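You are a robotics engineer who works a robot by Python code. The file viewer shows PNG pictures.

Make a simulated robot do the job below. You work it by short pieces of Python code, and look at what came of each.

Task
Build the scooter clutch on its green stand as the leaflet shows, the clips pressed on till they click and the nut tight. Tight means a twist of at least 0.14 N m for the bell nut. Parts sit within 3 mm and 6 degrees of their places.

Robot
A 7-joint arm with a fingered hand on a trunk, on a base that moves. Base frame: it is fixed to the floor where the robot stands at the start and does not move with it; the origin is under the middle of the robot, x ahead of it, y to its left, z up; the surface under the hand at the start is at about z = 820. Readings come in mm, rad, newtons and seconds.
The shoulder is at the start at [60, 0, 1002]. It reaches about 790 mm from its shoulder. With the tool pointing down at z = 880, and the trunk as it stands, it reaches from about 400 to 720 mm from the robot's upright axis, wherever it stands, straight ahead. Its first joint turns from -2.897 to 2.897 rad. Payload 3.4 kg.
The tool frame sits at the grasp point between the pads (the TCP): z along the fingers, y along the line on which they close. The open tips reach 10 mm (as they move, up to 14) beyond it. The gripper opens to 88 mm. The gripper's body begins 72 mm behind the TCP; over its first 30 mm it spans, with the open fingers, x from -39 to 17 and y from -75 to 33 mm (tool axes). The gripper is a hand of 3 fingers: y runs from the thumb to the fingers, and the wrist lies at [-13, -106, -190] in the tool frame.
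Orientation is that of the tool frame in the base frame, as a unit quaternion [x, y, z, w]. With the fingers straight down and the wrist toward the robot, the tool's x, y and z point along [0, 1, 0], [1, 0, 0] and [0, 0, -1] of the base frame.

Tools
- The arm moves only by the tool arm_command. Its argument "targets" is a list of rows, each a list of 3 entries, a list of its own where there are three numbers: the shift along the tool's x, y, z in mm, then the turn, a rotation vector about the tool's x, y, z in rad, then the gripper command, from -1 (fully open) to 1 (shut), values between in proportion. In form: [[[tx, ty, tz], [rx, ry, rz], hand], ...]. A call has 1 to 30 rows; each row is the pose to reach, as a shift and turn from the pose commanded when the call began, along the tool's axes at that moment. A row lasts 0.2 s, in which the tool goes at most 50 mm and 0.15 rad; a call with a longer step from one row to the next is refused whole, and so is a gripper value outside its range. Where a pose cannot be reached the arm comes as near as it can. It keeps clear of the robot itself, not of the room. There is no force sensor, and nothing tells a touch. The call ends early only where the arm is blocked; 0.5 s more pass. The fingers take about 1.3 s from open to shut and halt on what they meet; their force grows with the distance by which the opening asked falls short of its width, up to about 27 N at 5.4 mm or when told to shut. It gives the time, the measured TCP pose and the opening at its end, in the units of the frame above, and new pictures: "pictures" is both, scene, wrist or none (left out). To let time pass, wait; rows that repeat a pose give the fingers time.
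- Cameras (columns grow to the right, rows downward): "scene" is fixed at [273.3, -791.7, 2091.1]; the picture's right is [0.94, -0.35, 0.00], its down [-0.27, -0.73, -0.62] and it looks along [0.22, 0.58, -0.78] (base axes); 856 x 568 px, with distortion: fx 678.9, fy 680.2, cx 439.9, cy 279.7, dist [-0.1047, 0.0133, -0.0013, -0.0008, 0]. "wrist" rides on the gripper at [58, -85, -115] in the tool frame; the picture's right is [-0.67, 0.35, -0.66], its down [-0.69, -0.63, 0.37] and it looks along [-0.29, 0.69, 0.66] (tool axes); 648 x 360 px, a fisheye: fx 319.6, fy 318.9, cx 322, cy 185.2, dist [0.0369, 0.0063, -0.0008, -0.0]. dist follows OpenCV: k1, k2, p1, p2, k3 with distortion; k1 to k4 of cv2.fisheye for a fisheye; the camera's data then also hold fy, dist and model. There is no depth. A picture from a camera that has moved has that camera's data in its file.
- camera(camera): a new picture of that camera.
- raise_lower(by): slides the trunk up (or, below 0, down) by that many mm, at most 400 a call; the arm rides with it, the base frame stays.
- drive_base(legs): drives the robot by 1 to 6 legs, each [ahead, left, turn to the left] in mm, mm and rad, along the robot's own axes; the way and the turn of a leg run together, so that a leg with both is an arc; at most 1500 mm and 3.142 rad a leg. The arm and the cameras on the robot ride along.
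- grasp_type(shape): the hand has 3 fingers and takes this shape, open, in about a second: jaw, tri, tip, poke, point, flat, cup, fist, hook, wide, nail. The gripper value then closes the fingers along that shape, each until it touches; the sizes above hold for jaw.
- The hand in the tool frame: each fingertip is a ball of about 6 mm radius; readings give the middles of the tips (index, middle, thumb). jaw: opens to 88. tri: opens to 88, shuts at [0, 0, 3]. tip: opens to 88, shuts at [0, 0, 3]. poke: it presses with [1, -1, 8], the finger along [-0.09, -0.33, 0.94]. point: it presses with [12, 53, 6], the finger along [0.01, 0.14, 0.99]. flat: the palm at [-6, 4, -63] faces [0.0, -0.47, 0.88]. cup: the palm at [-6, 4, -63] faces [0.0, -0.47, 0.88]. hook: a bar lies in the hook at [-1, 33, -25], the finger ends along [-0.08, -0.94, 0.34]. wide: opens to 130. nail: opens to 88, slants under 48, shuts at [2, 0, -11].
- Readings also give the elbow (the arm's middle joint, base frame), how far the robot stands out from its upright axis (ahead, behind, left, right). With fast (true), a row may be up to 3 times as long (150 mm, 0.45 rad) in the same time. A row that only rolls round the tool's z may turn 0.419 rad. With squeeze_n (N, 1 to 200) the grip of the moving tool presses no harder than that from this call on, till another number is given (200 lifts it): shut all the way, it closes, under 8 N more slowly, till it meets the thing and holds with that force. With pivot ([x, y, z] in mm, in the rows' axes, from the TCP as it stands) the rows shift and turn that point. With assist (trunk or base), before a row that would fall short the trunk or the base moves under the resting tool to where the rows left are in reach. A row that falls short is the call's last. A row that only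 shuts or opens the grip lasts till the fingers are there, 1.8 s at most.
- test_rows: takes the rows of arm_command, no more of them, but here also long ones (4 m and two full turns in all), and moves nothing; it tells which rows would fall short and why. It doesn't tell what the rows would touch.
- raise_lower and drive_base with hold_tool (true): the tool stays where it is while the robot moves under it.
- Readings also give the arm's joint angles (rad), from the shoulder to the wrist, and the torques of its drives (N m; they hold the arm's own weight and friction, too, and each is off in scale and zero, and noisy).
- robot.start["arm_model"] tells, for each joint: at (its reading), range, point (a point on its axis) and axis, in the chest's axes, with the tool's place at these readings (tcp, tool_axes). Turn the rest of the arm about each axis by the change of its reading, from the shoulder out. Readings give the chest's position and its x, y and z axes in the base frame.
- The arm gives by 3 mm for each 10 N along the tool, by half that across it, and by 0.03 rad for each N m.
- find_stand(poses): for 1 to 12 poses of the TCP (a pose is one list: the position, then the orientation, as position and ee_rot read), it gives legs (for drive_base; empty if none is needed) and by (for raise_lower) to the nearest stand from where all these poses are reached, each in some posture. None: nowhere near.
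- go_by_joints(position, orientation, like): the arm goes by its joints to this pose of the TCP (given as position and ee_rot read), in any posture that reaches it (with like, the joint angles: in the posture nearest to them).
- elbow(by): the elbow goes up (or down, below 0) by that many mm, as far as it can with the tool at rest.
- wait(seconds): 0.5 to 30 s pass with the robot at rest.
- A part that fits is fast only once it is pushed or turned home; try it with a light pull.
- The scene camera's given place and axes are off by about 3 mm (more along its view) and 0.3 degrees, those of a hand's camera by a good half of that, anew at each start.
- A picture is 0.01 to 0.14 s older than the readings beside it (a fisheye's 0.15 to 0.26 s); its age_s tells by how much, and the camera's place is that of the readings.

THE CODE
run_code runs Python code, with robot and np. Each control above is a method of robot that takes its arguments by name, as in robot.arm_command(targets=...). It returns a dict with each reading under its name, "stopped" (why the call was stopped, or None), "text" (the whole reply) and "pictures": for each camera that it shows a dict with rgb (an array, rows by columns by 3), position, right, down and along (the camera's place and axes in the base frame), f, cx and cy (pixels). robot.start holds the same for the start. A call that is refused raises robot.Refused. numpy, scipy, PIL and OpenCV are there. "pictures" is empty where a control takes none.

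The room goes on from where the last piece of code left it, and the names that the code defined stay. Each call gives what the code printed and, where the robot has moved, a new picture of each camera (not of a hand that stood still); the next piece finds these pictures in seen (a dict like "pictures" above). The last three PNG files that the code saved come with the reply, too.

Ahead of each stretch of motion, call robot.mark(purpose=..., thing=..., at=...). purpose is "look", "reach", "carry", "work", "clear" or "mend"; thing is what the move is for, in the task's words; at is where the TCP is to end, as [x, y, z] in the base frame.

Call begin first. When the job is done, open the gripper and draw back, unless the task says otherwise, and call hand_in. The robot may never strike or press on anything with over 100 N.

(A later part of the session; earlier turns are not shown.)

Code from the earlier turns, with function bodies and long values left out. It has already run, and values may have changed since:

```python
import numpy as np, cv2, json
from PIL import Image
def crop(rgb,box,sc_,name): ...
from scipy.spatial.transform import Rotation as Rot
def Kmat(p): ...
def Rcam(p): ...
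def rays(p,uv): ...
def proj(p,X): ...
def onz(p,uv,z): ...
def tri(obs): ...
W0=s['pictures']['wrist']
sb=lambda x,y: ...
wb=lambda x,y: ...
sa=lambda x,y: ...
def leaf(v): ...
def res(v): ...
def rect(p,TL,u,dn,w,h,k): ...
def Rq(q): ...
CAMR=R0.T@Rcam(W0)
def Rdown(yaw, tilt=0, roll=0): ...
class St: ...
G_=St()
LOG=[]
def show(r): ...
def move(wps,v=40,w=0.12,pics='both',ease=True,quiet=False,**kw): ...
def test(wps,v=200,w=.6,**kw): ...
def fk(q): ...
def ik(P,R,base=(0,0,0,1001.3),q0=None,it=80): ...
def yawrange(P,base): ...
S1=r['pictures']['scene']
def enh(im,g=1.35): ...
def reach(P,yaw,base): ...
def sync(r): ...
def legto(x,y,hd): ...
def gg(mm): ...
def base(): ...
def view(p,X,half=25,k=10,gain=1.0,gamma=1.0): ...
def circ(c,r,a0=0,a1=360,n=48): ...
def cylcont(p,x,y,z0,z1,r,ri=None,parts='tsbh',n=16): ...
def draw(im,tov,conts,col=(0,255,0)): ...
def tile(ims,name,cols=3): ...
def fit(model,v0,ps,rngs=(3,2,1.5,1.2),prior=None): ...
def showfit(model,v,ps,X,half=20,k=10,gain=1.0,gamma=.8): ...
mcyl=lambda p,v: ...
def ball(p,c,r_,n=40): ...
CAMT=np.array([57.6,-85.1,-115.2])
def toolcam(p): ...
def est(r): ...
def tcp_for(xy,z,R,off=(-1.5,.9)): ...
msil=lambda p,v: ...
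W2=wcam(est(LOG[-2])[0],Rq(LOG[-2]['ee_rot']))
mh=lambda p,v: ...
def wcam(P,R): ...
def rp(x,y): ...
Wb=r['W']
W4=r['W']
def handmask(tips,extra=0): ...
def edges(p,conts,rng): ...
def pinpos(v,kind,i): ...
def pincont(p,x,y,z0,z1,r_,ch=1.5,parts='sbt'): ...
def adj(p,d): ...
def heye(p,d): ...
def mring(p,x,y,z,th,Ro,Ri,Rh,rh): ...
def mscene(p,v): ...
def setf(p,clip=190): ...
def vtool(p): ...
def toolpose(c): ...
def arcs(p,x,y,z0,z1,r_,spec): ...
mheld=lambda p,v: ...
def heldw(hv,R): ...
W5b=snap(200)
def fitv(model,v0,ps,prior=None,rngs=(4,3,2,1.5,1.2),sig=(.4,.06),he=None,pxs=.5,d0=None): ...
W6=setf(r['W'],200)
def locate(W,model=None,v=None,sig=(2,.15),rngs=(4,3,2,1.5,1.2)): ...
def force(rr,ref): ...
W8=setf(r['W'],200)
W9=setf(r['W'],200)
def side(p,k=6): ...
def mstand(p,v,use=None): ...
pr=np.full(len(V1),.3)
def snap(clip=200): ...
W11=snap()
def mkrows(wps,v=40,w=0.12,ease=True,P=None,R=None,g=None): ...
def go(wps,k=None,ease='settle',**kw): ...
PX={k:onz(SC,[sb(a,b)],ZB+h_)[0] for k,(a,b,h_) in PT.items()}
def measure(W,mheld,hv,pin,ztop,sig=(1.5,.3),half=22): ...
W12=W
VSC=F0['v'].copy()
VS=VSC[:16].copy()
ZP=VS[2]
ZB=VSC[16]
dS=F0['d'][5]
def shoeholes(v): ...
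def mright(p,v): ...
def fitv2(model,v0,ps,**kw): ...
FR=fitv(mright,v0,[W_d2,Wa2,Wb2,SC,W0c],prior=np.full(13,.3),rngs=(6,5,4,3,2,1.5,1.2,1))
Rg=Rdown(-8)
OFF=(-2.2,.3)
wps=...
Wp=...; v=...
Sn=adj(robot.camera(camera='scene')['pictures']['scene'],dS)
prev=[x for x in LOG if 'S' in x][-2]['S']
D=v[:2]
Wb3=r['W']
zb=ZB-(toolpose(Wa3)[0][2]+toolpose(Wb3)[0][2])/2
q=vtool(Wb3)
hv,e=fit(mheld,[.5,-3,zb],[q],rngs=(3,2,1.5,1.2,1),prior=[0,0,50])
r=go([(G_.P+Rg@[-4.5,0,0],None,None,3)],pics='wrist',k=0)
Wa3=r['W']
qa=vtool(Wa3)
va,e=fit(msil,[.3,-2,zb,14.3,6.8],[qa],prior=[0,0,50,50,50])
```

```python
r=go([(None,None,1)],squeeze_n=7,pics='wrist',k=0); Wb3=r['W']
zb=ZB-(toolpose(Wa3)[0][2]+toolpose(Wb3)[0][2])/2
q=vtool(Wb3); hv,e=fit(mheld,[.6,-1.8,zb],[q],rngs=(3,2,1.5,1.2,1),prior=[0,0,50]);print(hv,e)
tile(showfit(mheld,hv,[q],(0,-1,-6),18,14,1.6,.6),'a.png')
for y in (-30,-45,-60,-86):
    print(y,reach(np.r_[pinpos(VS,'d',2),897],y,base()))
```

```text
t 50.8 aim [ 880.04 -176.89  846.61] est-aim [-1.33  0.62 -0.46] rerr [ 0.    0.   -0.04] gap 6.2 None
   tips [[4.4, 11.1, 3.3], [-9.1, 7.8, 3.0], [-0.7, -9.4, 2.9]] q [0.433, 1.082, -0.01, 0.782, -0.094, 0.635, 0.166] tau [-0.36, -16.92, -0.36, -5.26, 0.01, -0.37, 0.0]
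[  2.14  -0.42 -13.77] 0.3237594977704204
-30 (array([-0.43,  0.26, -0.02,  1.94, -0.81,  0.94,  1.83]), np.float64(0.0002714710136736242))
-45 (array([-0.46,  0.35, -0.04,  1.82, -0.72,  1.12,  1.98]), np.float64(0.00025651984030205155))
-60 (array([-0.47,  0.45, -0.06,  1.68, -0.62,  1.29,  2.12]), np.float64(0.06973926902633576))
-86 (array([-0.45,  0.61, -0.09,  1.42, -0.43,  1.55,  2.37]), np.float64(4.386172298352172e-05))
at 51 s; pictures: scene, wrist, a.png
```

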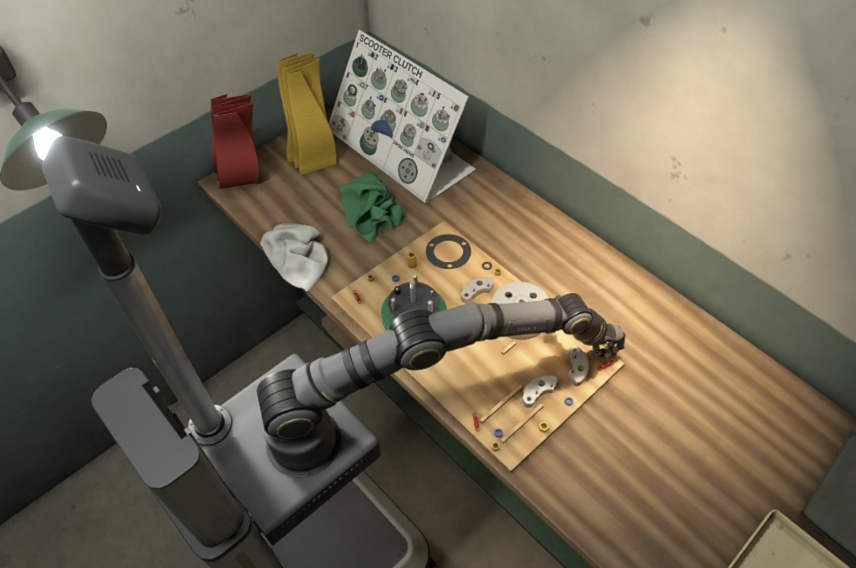

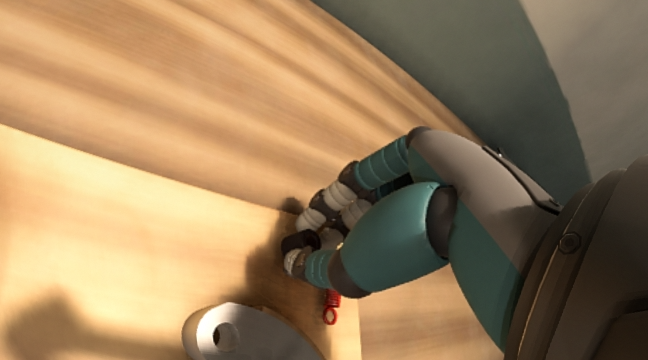

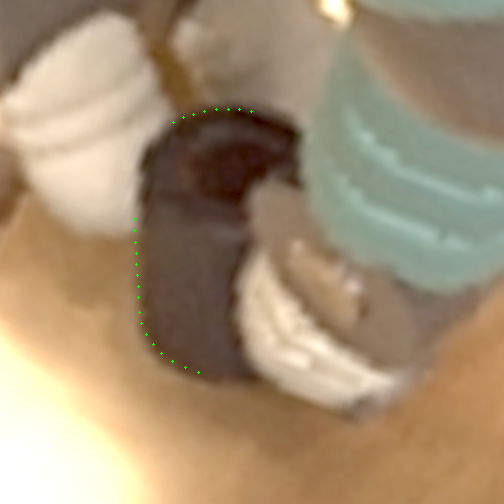

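```python
Rg=Rdown(90); pin=pinpos(VS,'d',2); tgt=np.r_[pin,ZP+13.8+7]-heldw(hv,Rg)
robot.mark(purpose='carry',thing='third damper',at=(tgt-[0,0,21]).round(1).tolist())
wps=[(G_.P+[0,0,25],None,None,20),([850,-150,925],Rdown(0),None),([700,-10,960],Rdown(50),None),(tgt+[22,0,42],Rdown(86),None),(tgt+[0,0,22],Rg,None,30),(tgt,Rg,None,16)]
t=test(wps); print(t)
if t.startswith('every'):
    r=go(wps,v=45,w=.135); W=r['W']; W['use']='pdsPGD0D1';W['skip']='';W['els']='rcs'; ref=r
    c,hv,dxy,gap=measure(W,mheld,hv,pin,ZP+13.8,sig=(2,.4))
```

```text
every row is in reach
fingertips at the last pose, as now bent (base frame): [[570.0, 80.0, 914.0], [584.0, 77.0, 914.0], [575.0, 60.0, 914.0]]
t 55.0 aim [575.55  69.04 917.29] est-aim [-1.73  0.61  0.77] rerr [-0.11  0.11  0.23] gap 5.5 None
   tips [[4.4, 11.1, 3.3], [-8.6, 5.8, 2.9], [1.0, -9.4, 2.6]] q [0.881, 0.421, 0.927, 1.848, 0.367, 0.826, -1.435] tau [-0.17, -7.67, 2.78, -4.15, 0.31, -0.11, -0.01]
locate d [-0.53 -1.45  1.28 -0.09 -0.12 -0.15] med [0.36] TCP [573.74  67.88 919.33]
hv [  3.38  -0.06 -13.77] 0.09017862251034514 held [573.79  71.22 905.55] pin [575.96  71.18] move [ 2.18 -0.04] gap 9.031200278139067
at 55 s; pictures: scene, wrist, a.png
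```

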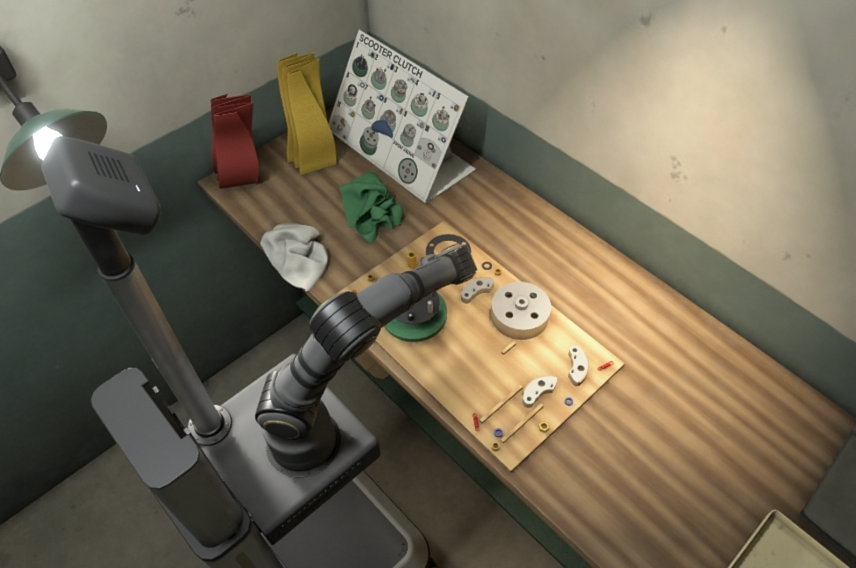

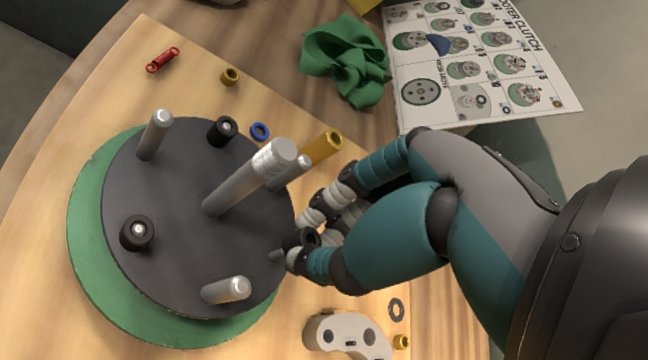

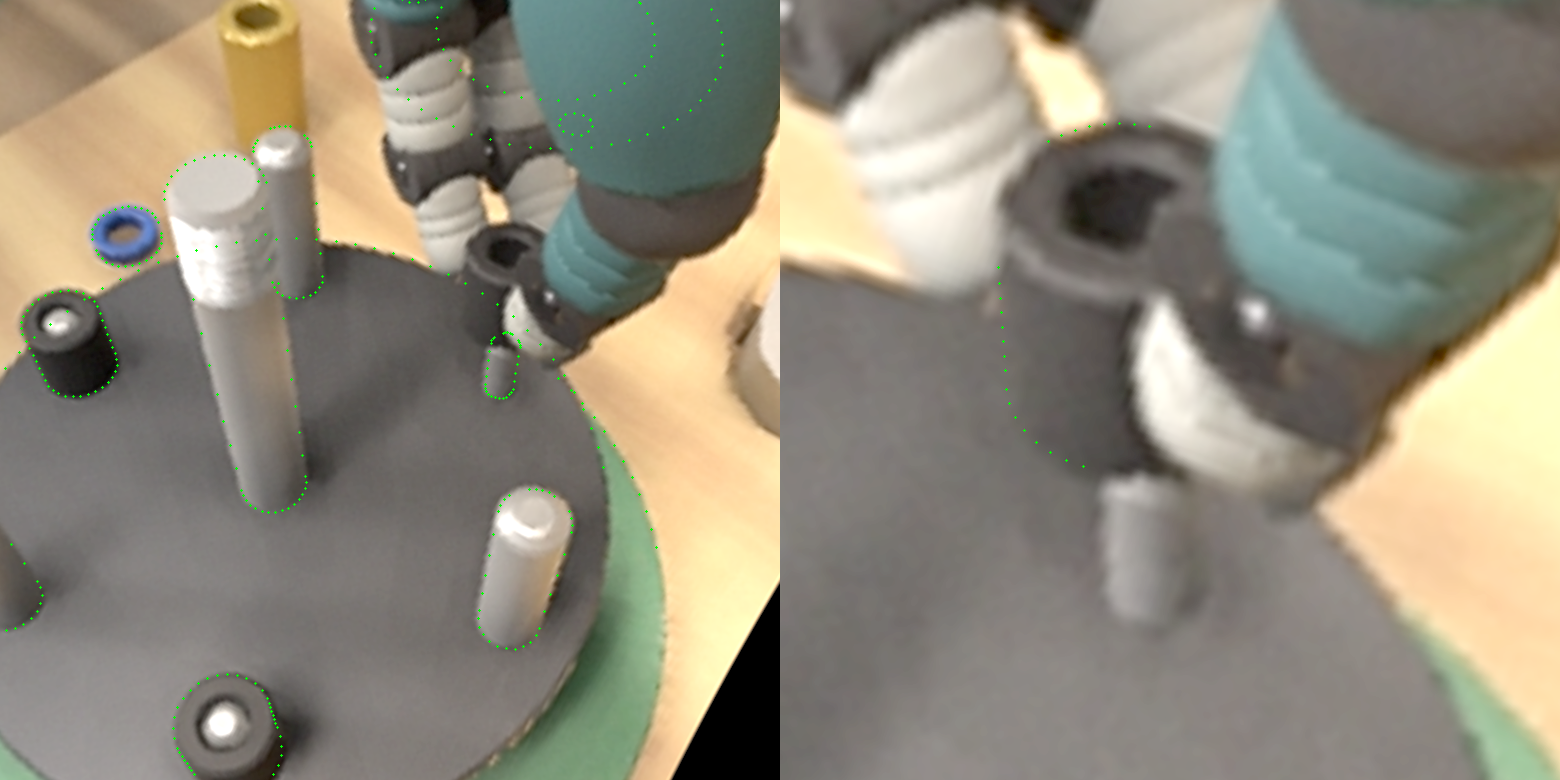

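```python
W13=W; W13['sig']=(1.2,.15); W13['els']='cs'
VIEWS=[W13,W12,W11,W5b,W4,W0,S1,W2,Wb,W6,W8,W9]
for p_ in (W12,W11,Wb,W6,W8,W9,W0): p_['sig']=(1.2,.15)
F=fitv(mscene,VSC,VIEWS,prior=pr,he=(1.3,.17),rngs=(4,3,2,1.5,1.2,1))
for k in('v','d','he','med'):print(k,F[k])
F0=fitv(mscene,VSC,VIEWS,prior=pr,rngs=(4,3,2,1.5,1.2,1))
for k in('v','d','med'):print(k,F0[k])
VSC=F0['v'].copy(); VS=VSC[:16].copy(); ZP=VS[2]; ZB=VSC[16]; dS=F0['d'][6]; SC=F0['cams'][6]; W0c=F0['cams'][5]
pin=pinpos(VS,'d',2); hv=np.array([2.5,.5,-12.5])
c,hv,dxy,gap=measure(W13,mheld,hv,pin,ZP+13.8,sig=(2,.4))
r=go([(G_.P+np.r_[dxy,-(gap-3)],None,None,4)],k=0); W=r['W']; W['use']='pdsPGD0D1';W['skip']='d2';W['els']='cs'; ref=r
c,hv,dxy,gap=measure(W,mheld,hv,pin,ZP+13.8,sig=(2,.4))
```

```text
v [530.4   68.77 882.69  64.42  45.99   4.94  35.38  44.96  58.84   2.56  14.     5.64  69.43  57.33  74.39 848.   833.28 670.71 218.41  12.92  56.    34.79
  45.63   4.85 524.13 182.61   4.26   8.8  468.84 202.51   9.06   5.32 521.04 219.24]
d [[-0.54 -0.79  0.86  0.    0.02 -0.1 ]
 [-0.62  0.87  1.58 -0.24 -0.01  0.02]
 [ 0.64  0.1  -0.87  0.01  0.   -0.01]
 [-0.46  0.46  2.95 -0.1   0.   -0.02]
 [-1.31 -0.15 -1.85  0.15 -0.18 -0.08]
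 [ 0.49 -0.3   0.44  0.03  0.12  0.09]
 [ 3.79  1.47 -1.98 -0.    0.14 -0.1 ]
 [ 0.39 -0.49 -1.25  0.11 -0.06 -0.09]
 [ 0.14 -0.71  0.2  -0.01 -0.04  0.13]
 [ 0.43  0.91 -0.47 -0.02  0.08 -0.04]
 [-0.26 -0.46 -0.63  0.05 -0.01 -0.12]
 [-0.07  0.26 -0.86  0.04 -0.03 -0.09]]
he [ 0.93 -0.67 -0.26 -0.04 -0.13  0.15]
med [0.26 0.22 0.18 0.2  0.17 0.16 0.2  0.14 0.12 0.17 0.17 0.17]
v [531.14  68.67 882.42  64.56  45.97   4.94  35.39  44.94  58.83   2.56  14.     5.64  69.43  57.31  74.4  847.7  832.87 671.22 218.74  13.02  56.01  34.8
  45.64   4.85 524.67 182.57   4.29   8.8  469.31 202.34   9.14   5.33 521.52 219.22]
d [[-0.48 -1.51  0.86  0.02 -0.09 -0.13]
 [-0.14  1.58  1.6  -0.33  0.03  0.02]
 [ 0.79  0.52 -0.96 -0.08 -0.04 -0.02]
 [-0.79  0.37  3.02 -0.17 -0.07 -0.03]
 [-1.63 -0.27 -1.81  0.09 -0.26 -0.09]
 [ 0.88 -0.23  0.24 -0.04  0.09  0.07]
 [ 5.13  1.37 -2.22 -0.02  0.09  0.  ]
 [-0.09 -0.62 -1.19  0.06 -0.14 -0.1 ]
 [-0.37 -0.78  0.42 -0.02 -0.04  0.13]
 [ 0.12  0.78 -0.42 -0.07  0.01 -0.05]
 [-0.59 -0.57 -0.56 -0.01 -0.08 -0.12]
 [-0.39  0.15 -0.8  -0.02 -0.1  -0.1 ]]
med [0.27 0.22 0.18 0.2  0.17 0.16 0.21 0.13 0.13 0.17 0.17 0.18]
locate d [-0.49 -1.53  0.85  0.02 -0.09 -0.13] med [0.28] TCP [573.7   68.03 919.04]
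hv [  2.31   0.54 -12.5 ] 0.10307865890272937 held [573.14  70.33 906.53] pin [575.99  71.32] move [2.85 1.  ] gap 10.317245089724679
t 56.5 aim [577.19  70.46 910.51] est-aim [ 0.23 -1.01 -0.35] rerr [-0.03  0.03  0.07] gap 4.6 None
   tips [[5.9, 11.4, 4.4], [-8.6, 5.8, 2.9], [0.5, -9.8, 3.3]] q [0.86, 0.45, 0.911, 1.841, 0.349, 0.805, -1.433] tau [-0.14, -8.16, 2.65, -4.1, 0.21, -0.1, -0.04]
locate d [-0.63 -0.5  -0.56  0.05 -0.05 -0.11] med [0.32] TCP [577.05  68.95 909.72]
hv [  2.32   1.05 -12.5 ] 0.08076691975925769 held [575.99  71.25 897.22] pin [575.99  71.32] move [0.01 0.08] gap 1.0030049010306357
at 57 s; pictures: scene, wrist, a.png
```

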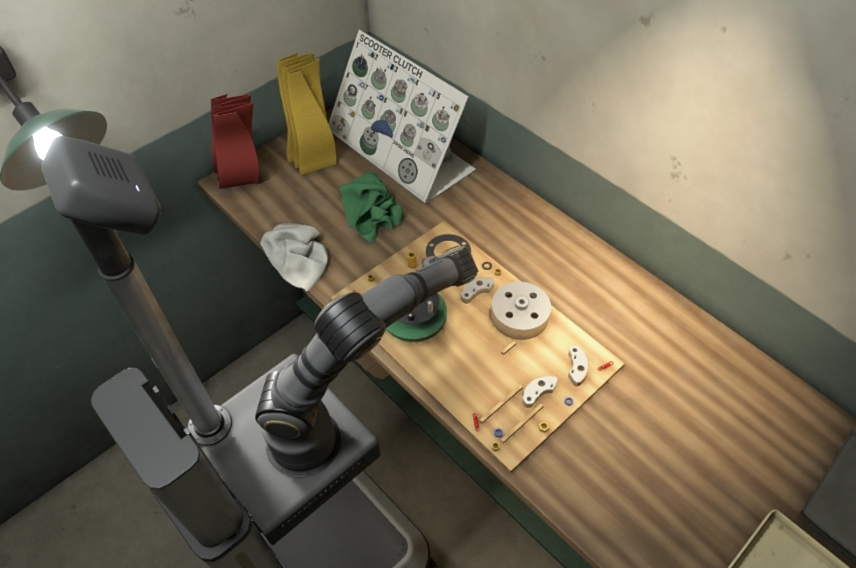

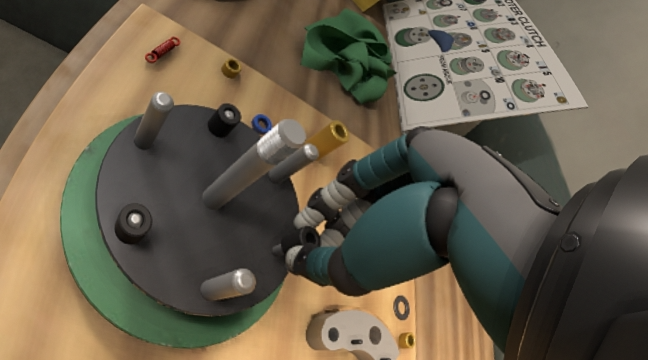

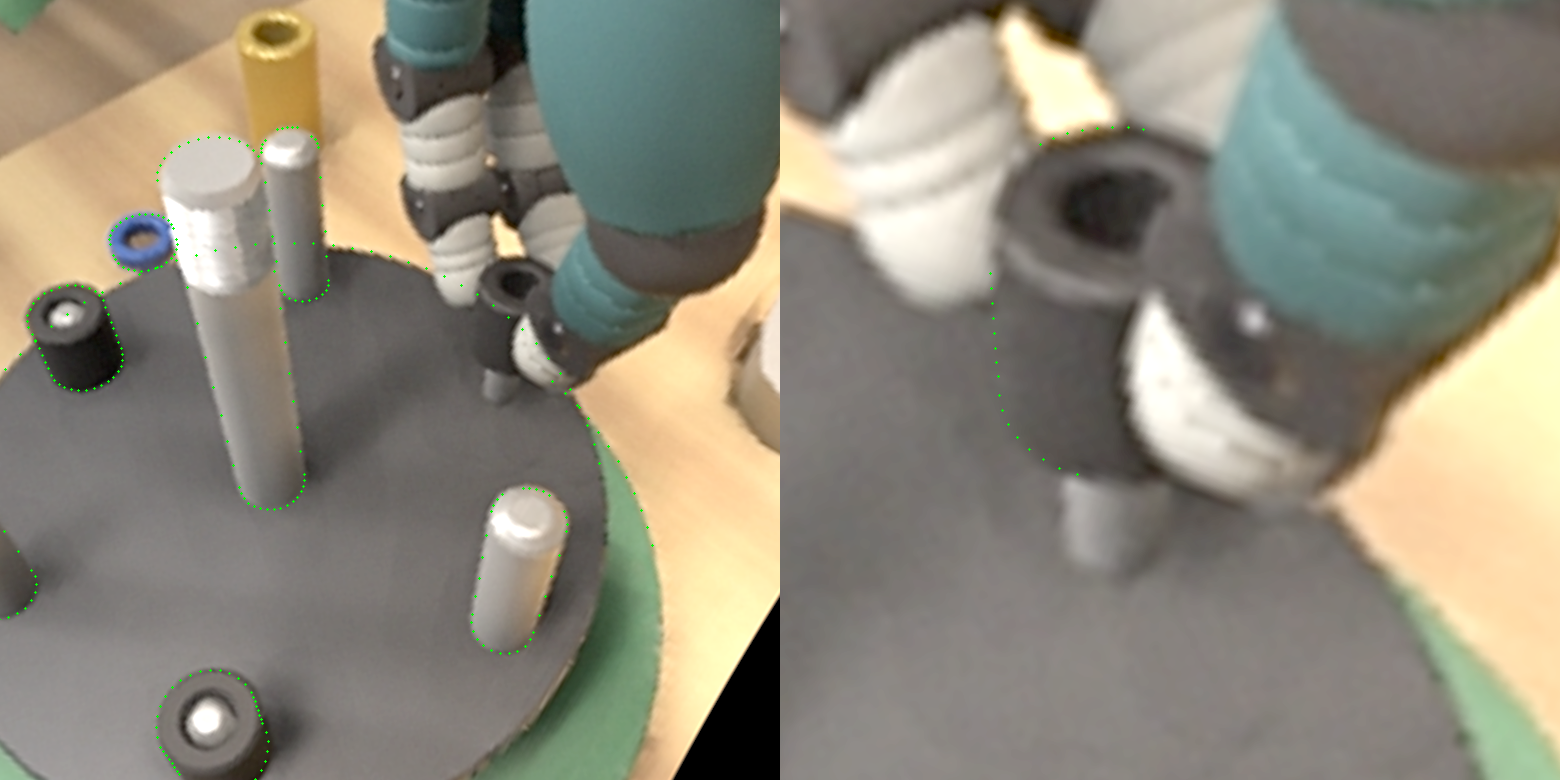

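```python
robot.mark(purpose='work',thing='third damper',at=(G_.P-[0,0,15]).round(1).tolist())
p=G_.P.copy()
r=go([(p+[0,0,-6.5],None,None,2.2)],k=0,ease=False); f=force(r,ref); print(f)
if f[2]<3.5:
    r=go([(p+[0,0,-16.3],None,None,3.3)],k=0); f=force(r,ref); print(f)
W=r['W']; W['use']='pdsPGD0D1';W['skip']='d2';W['els']='cs'
c,hv2,dxy,gap=measure(W,mheld,hv,pin,ZP)
```

```text
t 57.5 aim [577.19  70.46 904.01] est-aim [-0.97  0.89  0.8 ] rerr [-0.03  0.03  0.07] gap 5.7 None
   tips [[5.9, 11.4, 4.4], [-9.3, 7.2, 3.2], [0.1, -9.0, 2.1]] q [0.855, 0.461, 0.908, 1.85, 0.346, 0.787, -1.438] tau [-0.59, -7.78, 2.89, -3.96, 0.29, -0.13, -0.04]
[-0.01 -1.13  0.91]
t 58.9 aim [577.19  70.46 894.21] est-aim [ 0.08  0.   -0.17] rerr [0.08 0.03 0.07] gap 5.2 None
   tips [[5.9, 10.6, 3.1], [-8.3, 5.5, 3.7], [0.1, -9.0, 3.3]] q [0.845, 0.483, 0.897, 1.857, 0.337, 0.763, -1.447] tau [-0.38, -7.45, 2.38, -3.22, 0.03, -0.17, -0.11]
[-0.32 -0.85  3.6 ]
locate d [-0.64 -1.03  0.4   0.09 -0.04 -0.08] med [0.33] TCP [576.81  69.55 894.62]
hv [  2.8    0.33 -12.5 ] 0.13040685047524447 held [576.46  72.35 882.12] pin [575.99  71.32] move [-0.46 -1.03] gap -0.29965431187156355
at 59 s; pictures: scene, wrist, a.png
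```

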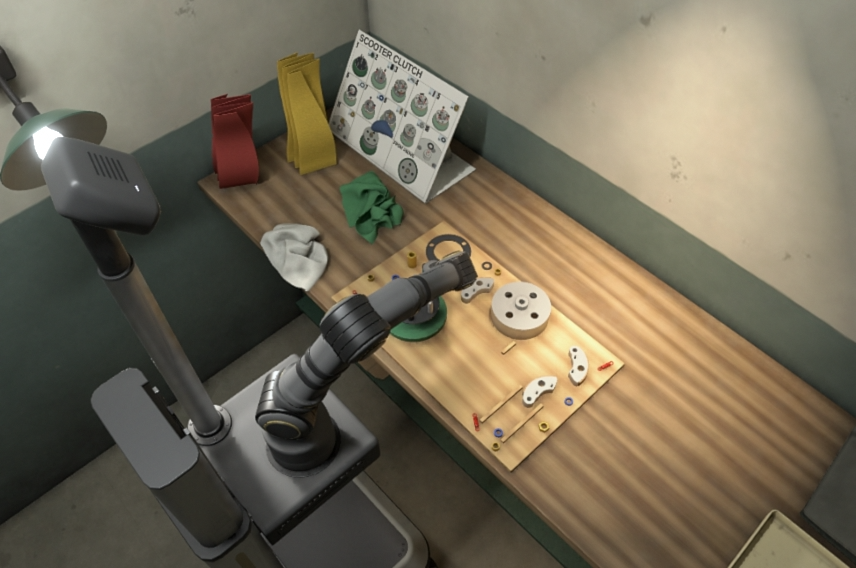

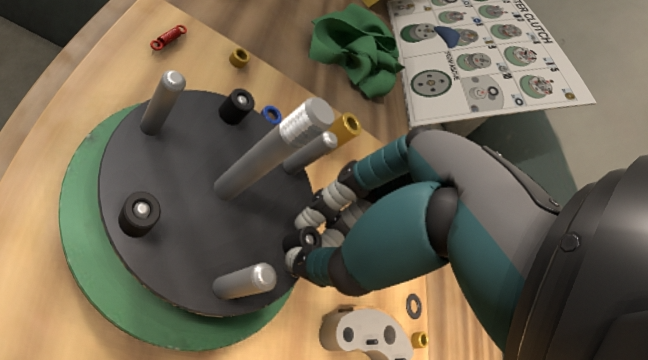

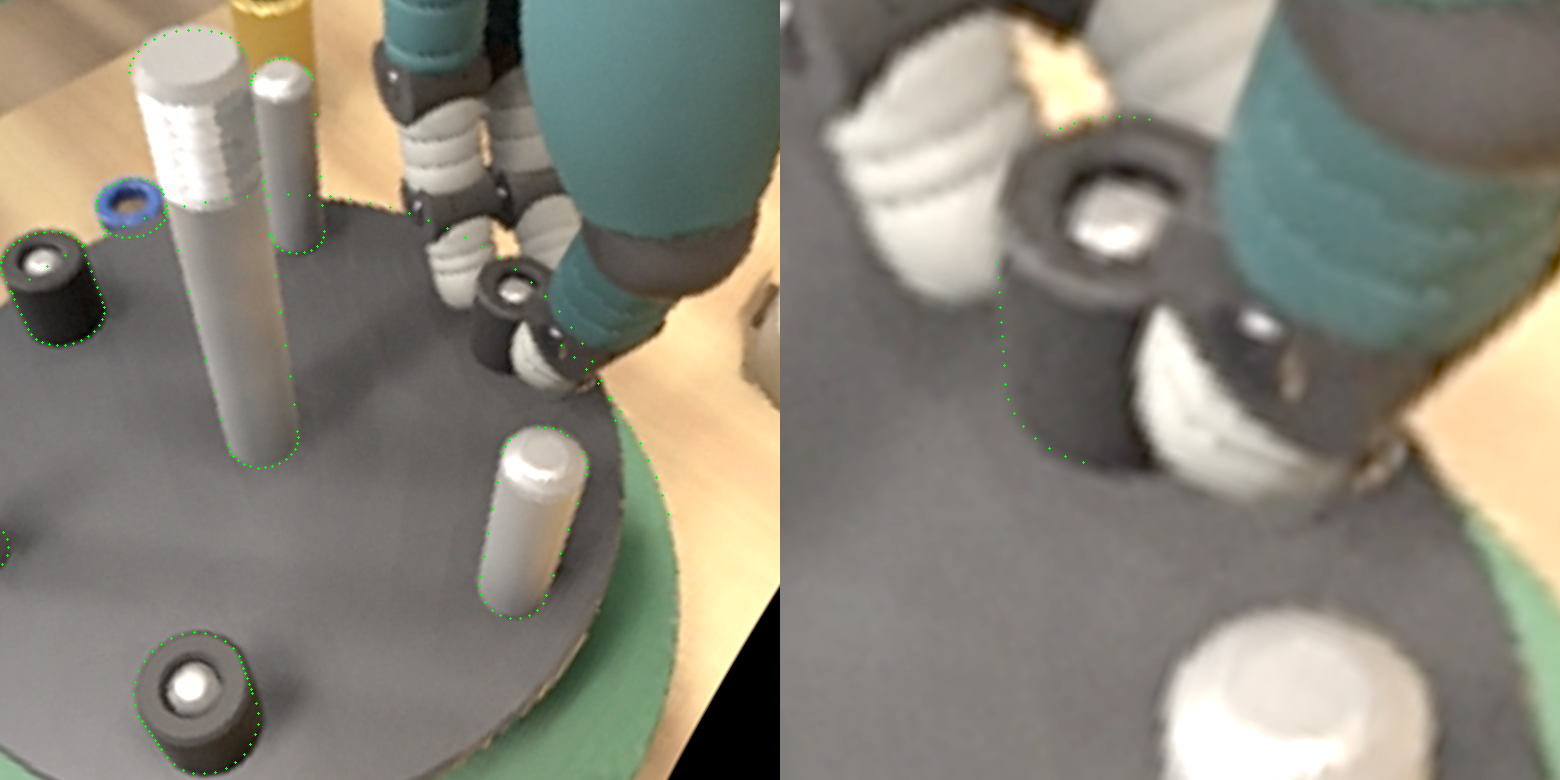

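```python
W14=c
def shoeframe(p,b):
    # clutch-centred frame: pivot hole at (46,0); big hole at r=45, -61.2 deg
    B=45*np.array([np.cos(np.radians(-61.2)),np.sin(np.radians(-61.2))]); d=B-[46,0]
    th=np.arctan2(*(np.array(b)-p)[::-1])-np.arctan2(d[1],d[0]); return np.array(p)-46*np.array([np.cos(th),np.sin(th)]),np.degrees(th)
def shoerect(cam,O,th,z,k=9):
    ex=np.array([np.cos(np.radians(th)),np.sin(np.radians(th)),0]);ey=np.array([-ex[1],ex[0],0])
    im=rect(cam,np.r_[O,z]-25*ex+25*ey,ex,-ey,100,100,k); im=((im/255.)**.8*255).astype(np.uint8)
    for a in range(-20,75,10): cv2.line(im,(int((a+25)*k),0),(int((a+25)*k),100*k),(255,255,0) if a==0 else (60,60,200),1)
    for a in range(-70,25,10): cv2.line(im,(0,int((25-a)*k)),(100*k,int((25-a)*k)),(255,255,0) if a==0 else (60,60,200),1)
    return im
c2=FR['cams'][0]; O3,th3=shoeframe(FR['v'][6:8],FR['v'][8:10]); print(O3,th3,np.linalg.norm(FR['v'][6:8]-FR['v'][8:10]))
m2=lambda p,v:[circ((v[0],v[1],ZB+v[4]),v[5],0,359,20),circ((v[2],v[3],ZB+v[4]),v[6],0,359,20)]
W11c=F0['cams'][2];W12c=F0['cams'][1];W13c=F0['cams'][0]
v,e=fit(m2,[*PX['sh1p'][:2]-[1,1.5],*PX['sh1b'][:2]-[1,1.5],16,5.2,7.6],[W11c,W12c,W13c,W14],rngs=(4,3,2,1.5,1.2));print(v,e,np.linalg.norm(v[:2]-v[2:4]))
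O1,th1=shoeframe(v[:2],v[2:4]);print(O1,th1); HS=v[4]
tile([shoerect(c2,O3,th3,ZB+17),shoerect(W13c,O1,th1,ZB+HS),shoerect(W12c,O1,th1,ZB+HS),shoerect(W11c,O1,th1,ZB+HS)],'a.png',2)
```

```text
[ 720.91 -246.86] 152.68077469446865 46.14968885230777
[658.51  68.06 699.5   89.13  17.32   4.99   7.42] 0.21604826943341504 46.08438805512716
[697.89  44.28] 148.8760726079614
at 59 s; pictures: a.png
```

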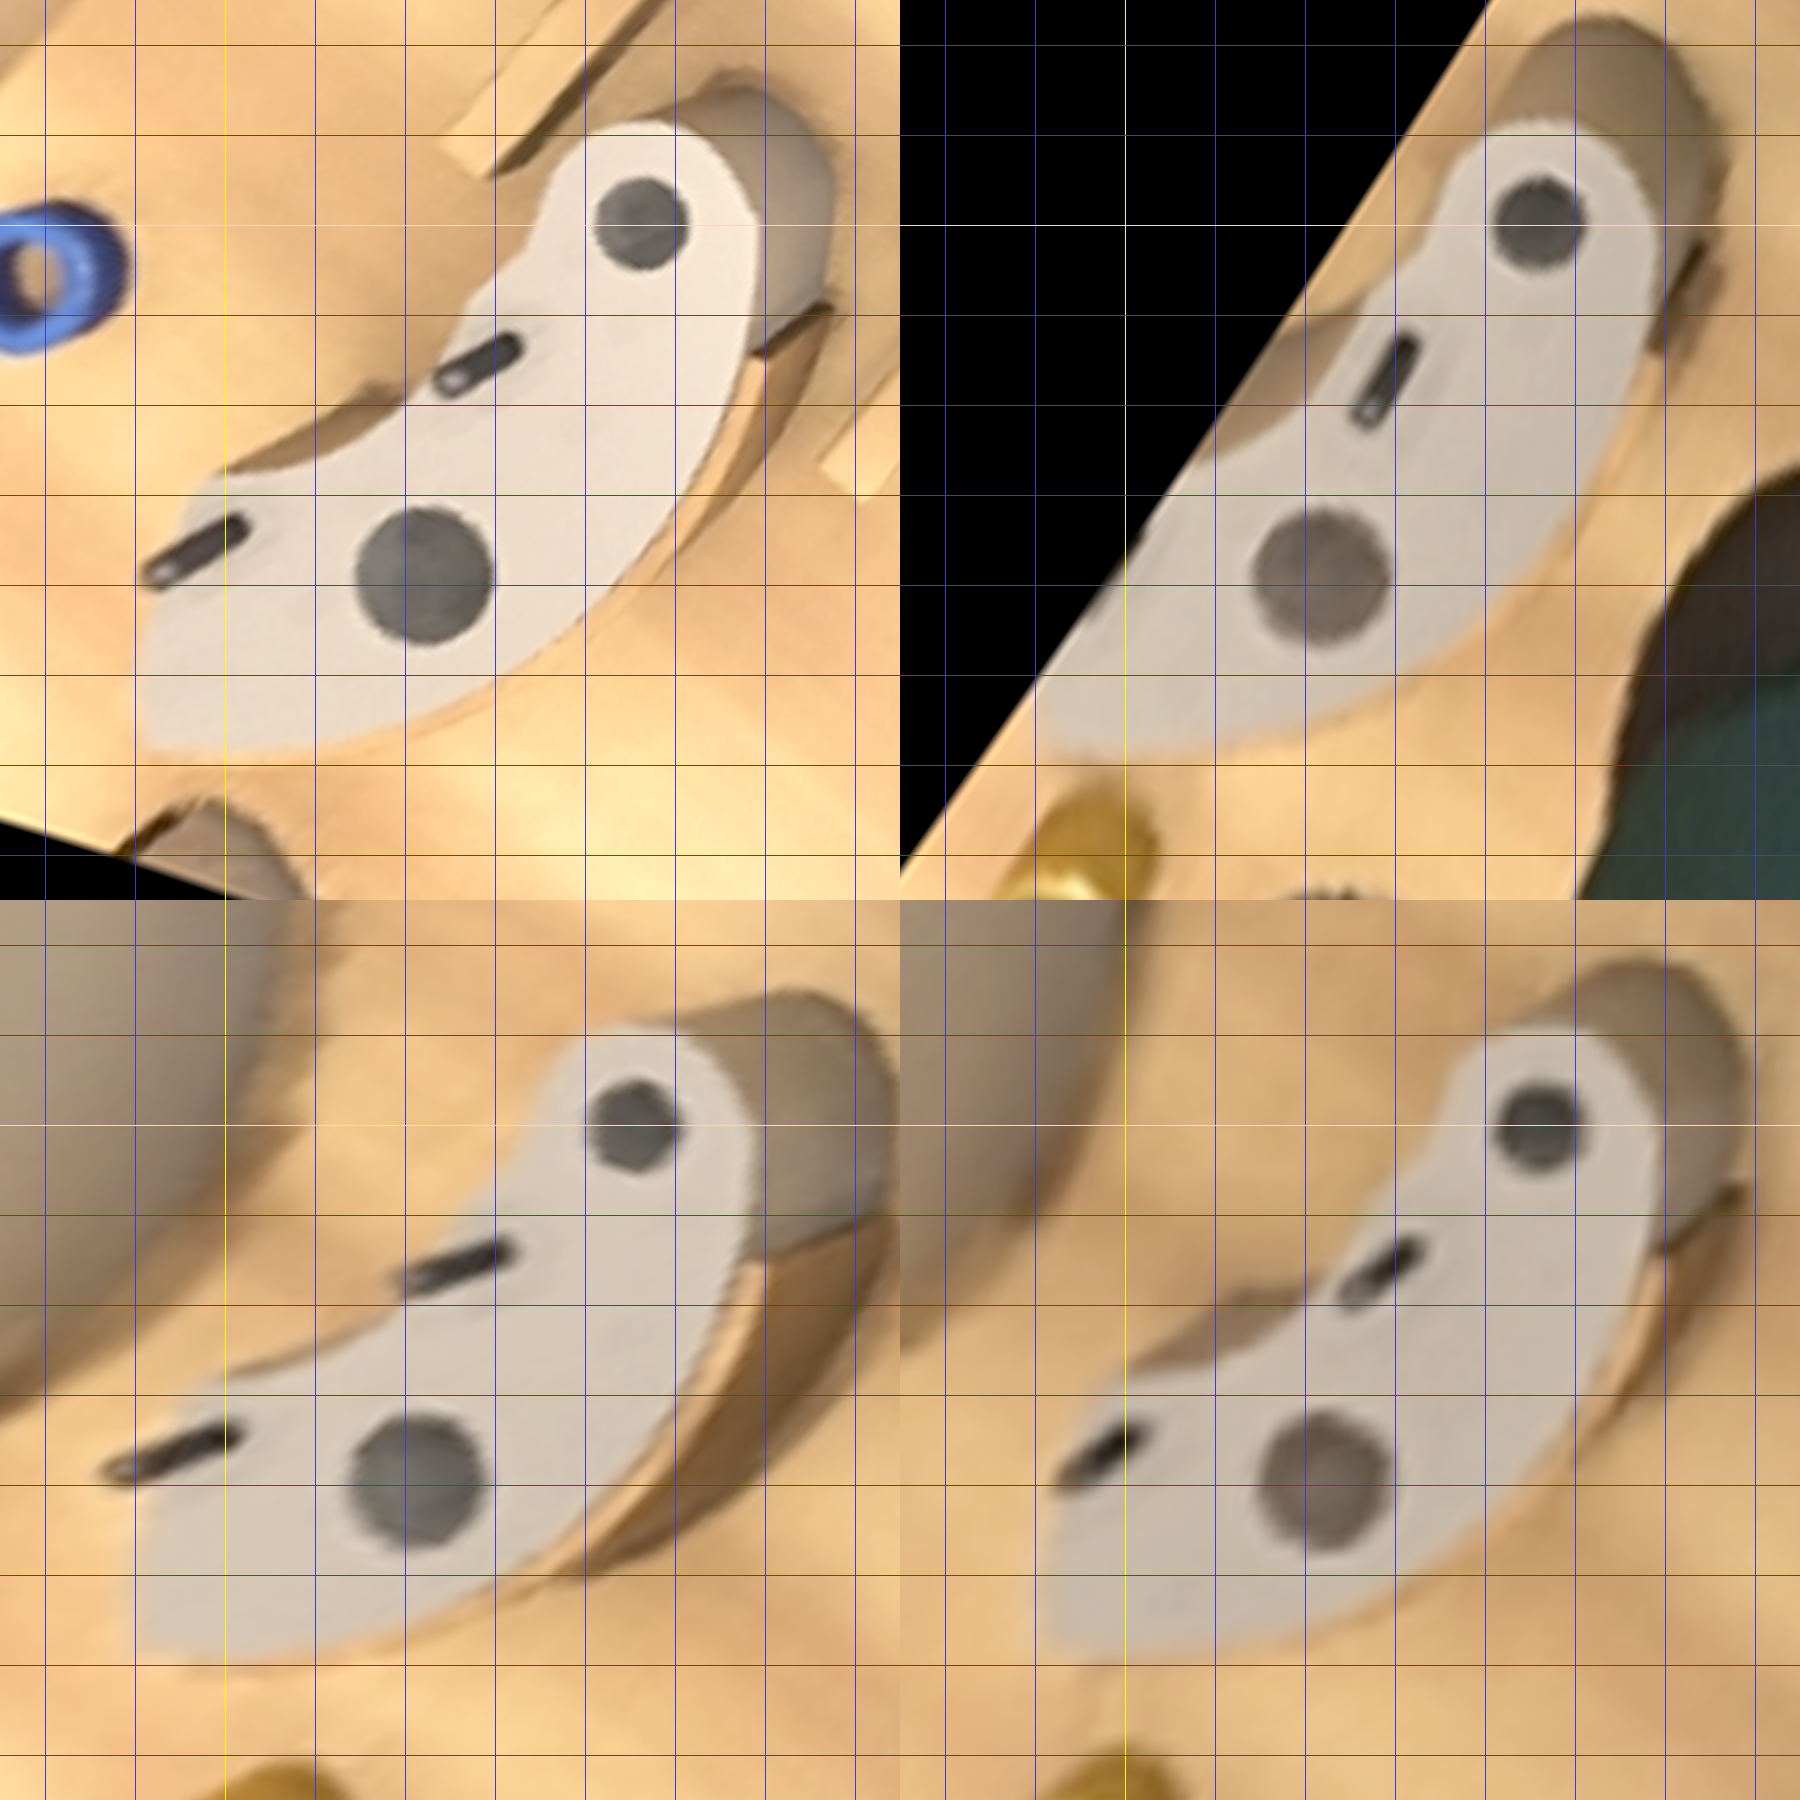

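```python
CAMT0=CAMT.copy(); CAMR0=CAMR.copy()
CAMT=CAMT0+F['he'][:3]; CAMR=Rot.from_rotvec(np.radians(F['he'][3:])).as_matrix()@CAMR0; TC=wcam(np.zeros(3),np.eye(3))
VSC=F['v'].copy(); VS=VSC[:16].copy(); ZP=VS[2]; ZB=VSC[16]; dS=F['d'][6]; SC=F['cams'][6]; W0c=F['cams'][5]; W13c,W12c,W11c=F['cams'][:3]
def est(r):
    P=np.array(r['position']);R=Rq(r['ee_rot'])
    if 'wrist' in r['pictures']:
        P2=r['pictures']['wrist']['position']-R@CAMT0; return (P+P2)/2,P-P2
    return P,None
def go(wps,k=None,ease='settle',**kw):
    P0_=G_.P.copy()
    r=move(wps,quiet=True,ease=ease,**kw)
    e,d=est(r); L=np.linalg.norm(G_.P-P0_)
    if k is None: k=.7 if L>60 else .4
    R=Rq(r['ee_rot']); re=Rot.from_matrix(R@G_.R.T).as_rotvec()
    print('t %.1f'%r['clock'],'aim',G_.P,'est-aim',e-G_.P,'rerr',np.degrees(re),'gap',r['finger_gap'],r['stopped'])
    print('   tips',r['fingertips'],'q',r['joint angles'],'tau',r['joint torques'])
    G_.P=G_.P+k*(e-G_.P); G_.R=Rot.from_rotvec(re*k).as_matrix()@G_.R
    r['P']=G_.P.copy(); r['R']=G_.R.copy()
    if 'wrist' in r['pictures']:
        p=r['pictures']['wrist']
        q=wcam(e,Rot.from_matrix([R,Rcam(p)@CAMR0.T]).mean().as_matrix()); q['rgb']=p['rgb']; setf(q,200)
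        q['mask']=handmask(r['fingertips'],2); q['sig']=(1.2,.15); r['W']=q
    if 'scene' in r['pictures']: r['S']=adj(r['pictures']['scene'],dS)
    return r
pol=lambda r_,a:r_*np.array([np.cos(np.radians(a)),np.sin(np.radians(a))])
OUT=(np.array([(757,225),(750,198),(737,175),(720,154),(697,135),(670,123),(640,120),(612,124),(588,135),(567,153),(548,178),(538,205)],float)-225)/9*[1,-1]
SH=np.array([17,5.2,7.6,45,-61.2,34,-23.7,34,-88.7,1.7,8,28,59.])  # h, r piv, r big, R big, a big, post1, post2, rpost, hpost, Ri, Ro
def shoeT(v):  # x,y (clutch centre), z bottom, yaw, tilts about the shoe's middle
    R=Rot.from_euler('z',v[3],degrees=True).as_matrix(); M=np.array([*pol(45,-55),8.5])
    Rt=Rot.from_rotvec(np.radians([v[4],v[5],0])).as_matrix() if len(v)>4 else np.eye(3)
    return lambda X:(np.array(X,float)-M)@(Rt@R).T+R@M+np.array(v[:3])
def mshoe(p,v,sh=None,el='hbpoic'):
    sh=SH if sh is None else sh; el=p.get('shel',el); T=shoeT(v); h_=sh[0]; c=[]
    if 'h' in el: c.append(T(circ((46,0,h_),sh[1],0,359,28)))
    if 'b' in el: c.append(T(circ((*pol(sh[3],sh[4]),h_),sh[2],0,359,28)))
    if 'o' in el: c.append(T(np.c_[OUT,np.full(len(OUT),h_)]))
    if 'i' in el: c.append(T(circ((0,0,h_),sh[11],-82,-25,16)))
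    if 'c' in el: c.append(T(circ((0,0,h_),sh[12],-14,-2,5)))
    if 'p' in el:
        for a in (pol(sh[5],sh[6]),pol(sh[7],sh[8])):
            b0=T([*a,h_]); b1=T([*a,h_+sh[10]])
            for cc in cylcont(p,b0[0],b0[1],b0[2],b0[2]+sh[10],sh[9],n=8):
                c.append(cc+((cc[:,2]-b0[2])/sh[10])[:,None]*np.r_[(b1-b0)[:2],0])
    return c
for c_ in FR['cams'][:3]: c_['shel']='hbpoic'
vs=[dict(c_,sig=(.5,.1),grp=3) for c_ in FR['cams'][:2]]+[dict(c_,sig=(.3,.05),grp=1) for c_ in (W11c,W12c,W13c)]
mm=lambda p,v: mshoe(p,[*v[0:2],ZB,v[2]] if p['grp']==1 else [*v[3:5],ZB-.8,v[5]],v[6:])
prs=np.r_[np.full(6,.2),np.full(13,1.)]; prs[9]=prs[10]=100
FS=fitv(mm,np.r_[O1-[.6,0],th1,O3,th3,SH],vs,prior=prs,rngs=(3,2,1.5,1.2,1))
for k in('v','sd','d','med'):print(k,FS[k])
tile(showfit(mm,FS['v'],FS['cams'][:1],(700,-210,845),50,8)+showfit(mm,FS['v'],FS['cams'][3:4],(680,80,845),50,8),'a.png')
def reach2(P,yaw,roll,b=None,q0=None):
    b=b or base(); q,e=reach(np.array(P,float),yaw,b)
    for a in np.linspace(0,roll,3)[1:]: q,e=ik(P,Rdown(yaw,0,a),b,q)
    return q,round(e,1)
print(Rdown(0,0,18)@[0,0,-100])
for roll in (18,-18):
  for nm,P,y in (('sh1',(695,89,842),94),('sh3',(715,-202,842),98),('sh2',(820,-195,842),-34),('C',(502,103,892),130),('A',(575,76,892),10),('B',(515,27,892),-110),('Bup',(515,27,960),-110)): print(roll,nm,*reach2(P,y,roll))
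```

```text
v [ 697.92   44.18  148.74  721.45 -246.84  152.72   16.58    5.09    7.6    45.    -61.2    33.92  -24.19   34.18  -89.52    1.72    8.08   27.82   59.23]
sd [0.37 0.25 0.13 0.41 0.42 0.12 0.32 0.03 0.04 0.01 0.01 0.08 0.16 0.11 0.24 0.04 0.15 0.06 0.09]
d [[ 0.03 -0.02  0.12  0.01 -0.01  0.  ]
 [-0.03  0.02  0.    0.01 -0.03 -0.  ]
 [-0.01 -0.12  0.06 -0.01 -0.01 -0.01]
 [-0.14  0.21 -0.15  0.02  0.03  0.02]
 [ 0.15 -0.09  0.09 -0.   -0.02 -0.01]]
med [0.1  0.15 0.23 0.2  0.16]
[  0.   -30.9   95.11]
18 sh1 [ 0.32  1.38  0.84  0.44 -0.12  1.53 -1.19] 0.1
18 sh3 [ 0.6   1.41 -0.29  0.25  0.81  1.96 -1.79] 27.1
18 sh2 [ 0.21  0.78 -0.38  1.44  0.5   0.28  0.27] 0.0
18 C [-0.1   0.61  0.01  1.49  0.57  1.49 -1.84] 0.0
18 A [0.22 0.08 0.33 2.27 0.23 0.1  0.2 ] 0.1
18 B [ 1.73 -0.88  1.86  1.8   0.22  1.42  2.45] 0.0
18 Bup [ 1.68 -0.77  1.75  1.72  0.11  1.56  2.42] 0.0
-18 sh1 [ 0.76  0.93  0.96  1.55 -0.21  0.54 -1.39] 0.0
-18 sh3 [ 1.18  0.92  0.71  1.34  0.19  1.06 -2.2 ] 0.0
-18 sh2 [-0.08  1.18 -0.85  0.92  0.16  0.89  0.6 ] 0.0
-18 C [ 0.02  0.21  0.06  2.06  0.87  0.98 -2.49] 0.0
-18 A [-0.5   0.23 -0.09  2.03 -0.96  0.72  1.23] 0.0
-18 B [ 2.23 -0.86  2.11  1.5   0.34  1.79  2.  ] 0.0
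-18 Bup [ 2.21 -0.78  2.03  1.4   0.27  1.95  1.98] 0.0
at 59 s; pictures: a.png
```

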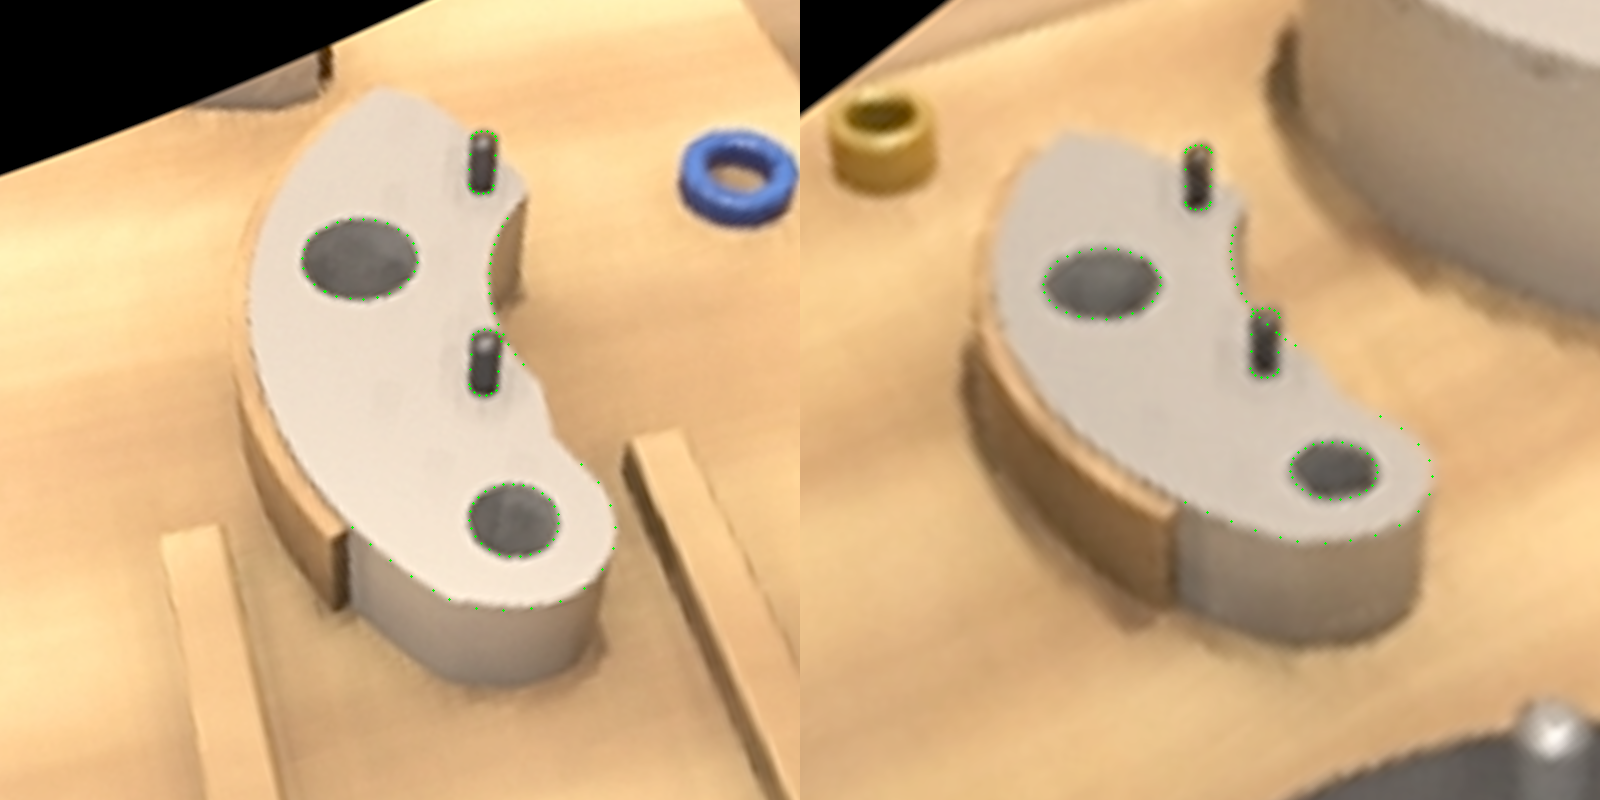

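```python
SH=FS['v'][6:].copy(); SH[0]=16.3; SH[1]=5.15
robot.mark(purpose='clear',thing='third damper',at=(G_.P+[0,0,40]).round(1).tolist())
r=go([(G_.P+[0,0,-.8],None,gg(22))],k=0,ease=False,pics=None)
GA=-55; ROLL=-17
def shoegrip(O,th,dz=13): return np.r_[np.array(O)+pol(44.75,th+GA),ZB+dz],Rdown(th+GA,0,ROLL)
O1,th1=FS['v'][:2],FS['v'][2]; Pg,Rg=shoegrip(O1,th1); print(Pg)
robot.mark(purpose='reach',thing='first shoe',at=Pg.round(1).tolist())
wps=[(G_.P+[0,0,22],None,gg(24),14),(G_.P+[25,3,42],None,gg(30),25),(Pg+[-25,-3,78],Rdown(th1+GA,0,-12),gg(46)),(Pg+[0,0,50],Rg,gg(50)),(Pg+[0,0,32],Rg,gg(50),20)]
t=test(wps); print(t)
if t.startswith('every'):
    r=go(wps,v=35); Wp=r['W']
    v,e=fit(mshoe,[*O1,ZB,th1],[Wp],rngs=(4,3,2,1.5,1.2));print(v,e)
    tile(showfit(mshoe,v,[Wp],(*Pg[:2],845),60,8),'a.png')
```

```text
t 60.4 aim [577.19  70.46 893.41] est-aim [-0.19 -0.26 -0.21] rerr [-0.03  0.03  0.07] gap 24.5 None
   tips [[4.9, 16.9, 4.4], [-8.2, 16.5, 3.4], [0.1, -20.2, 2.1]] q [0.846, 0.489, 0.895, 1.861, 0.335, 0.757, -1.45] tau [-0.05, -8.0, 2.8, -3.88, 0.14, -0.09, -0.06]
[695.    88.83 846.28]
every row is in reach
fingertips at the last pose, as now bent (base frame): [[691.0, 105.0, 873.0], [704.0, 106.0, 878.0], [698.0, 69.0, 876.0]]
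t 62.6 aim [695.    88.83 878.28] est-aim [ 0.28 -0.05 -1.27] rerr [-0.01  0.09  0.19] gap 47.6 None
   tips [[4.3, 31.1, 2.8], [-9.6, 30.1, 4.0], [0.7, -30.9, 2.8]] q [0.663, 0.756, 0.787, 1.513, 0.122, 0.632, -1.562] tau [0.0, -12.06, 4.83, -3.88, 0.3, -0.23, -0.06]
[698.46  45.69 831.39 149.  ] 0.11112023919913767
at 63 s; pictures: scene, wrist, a.png
```

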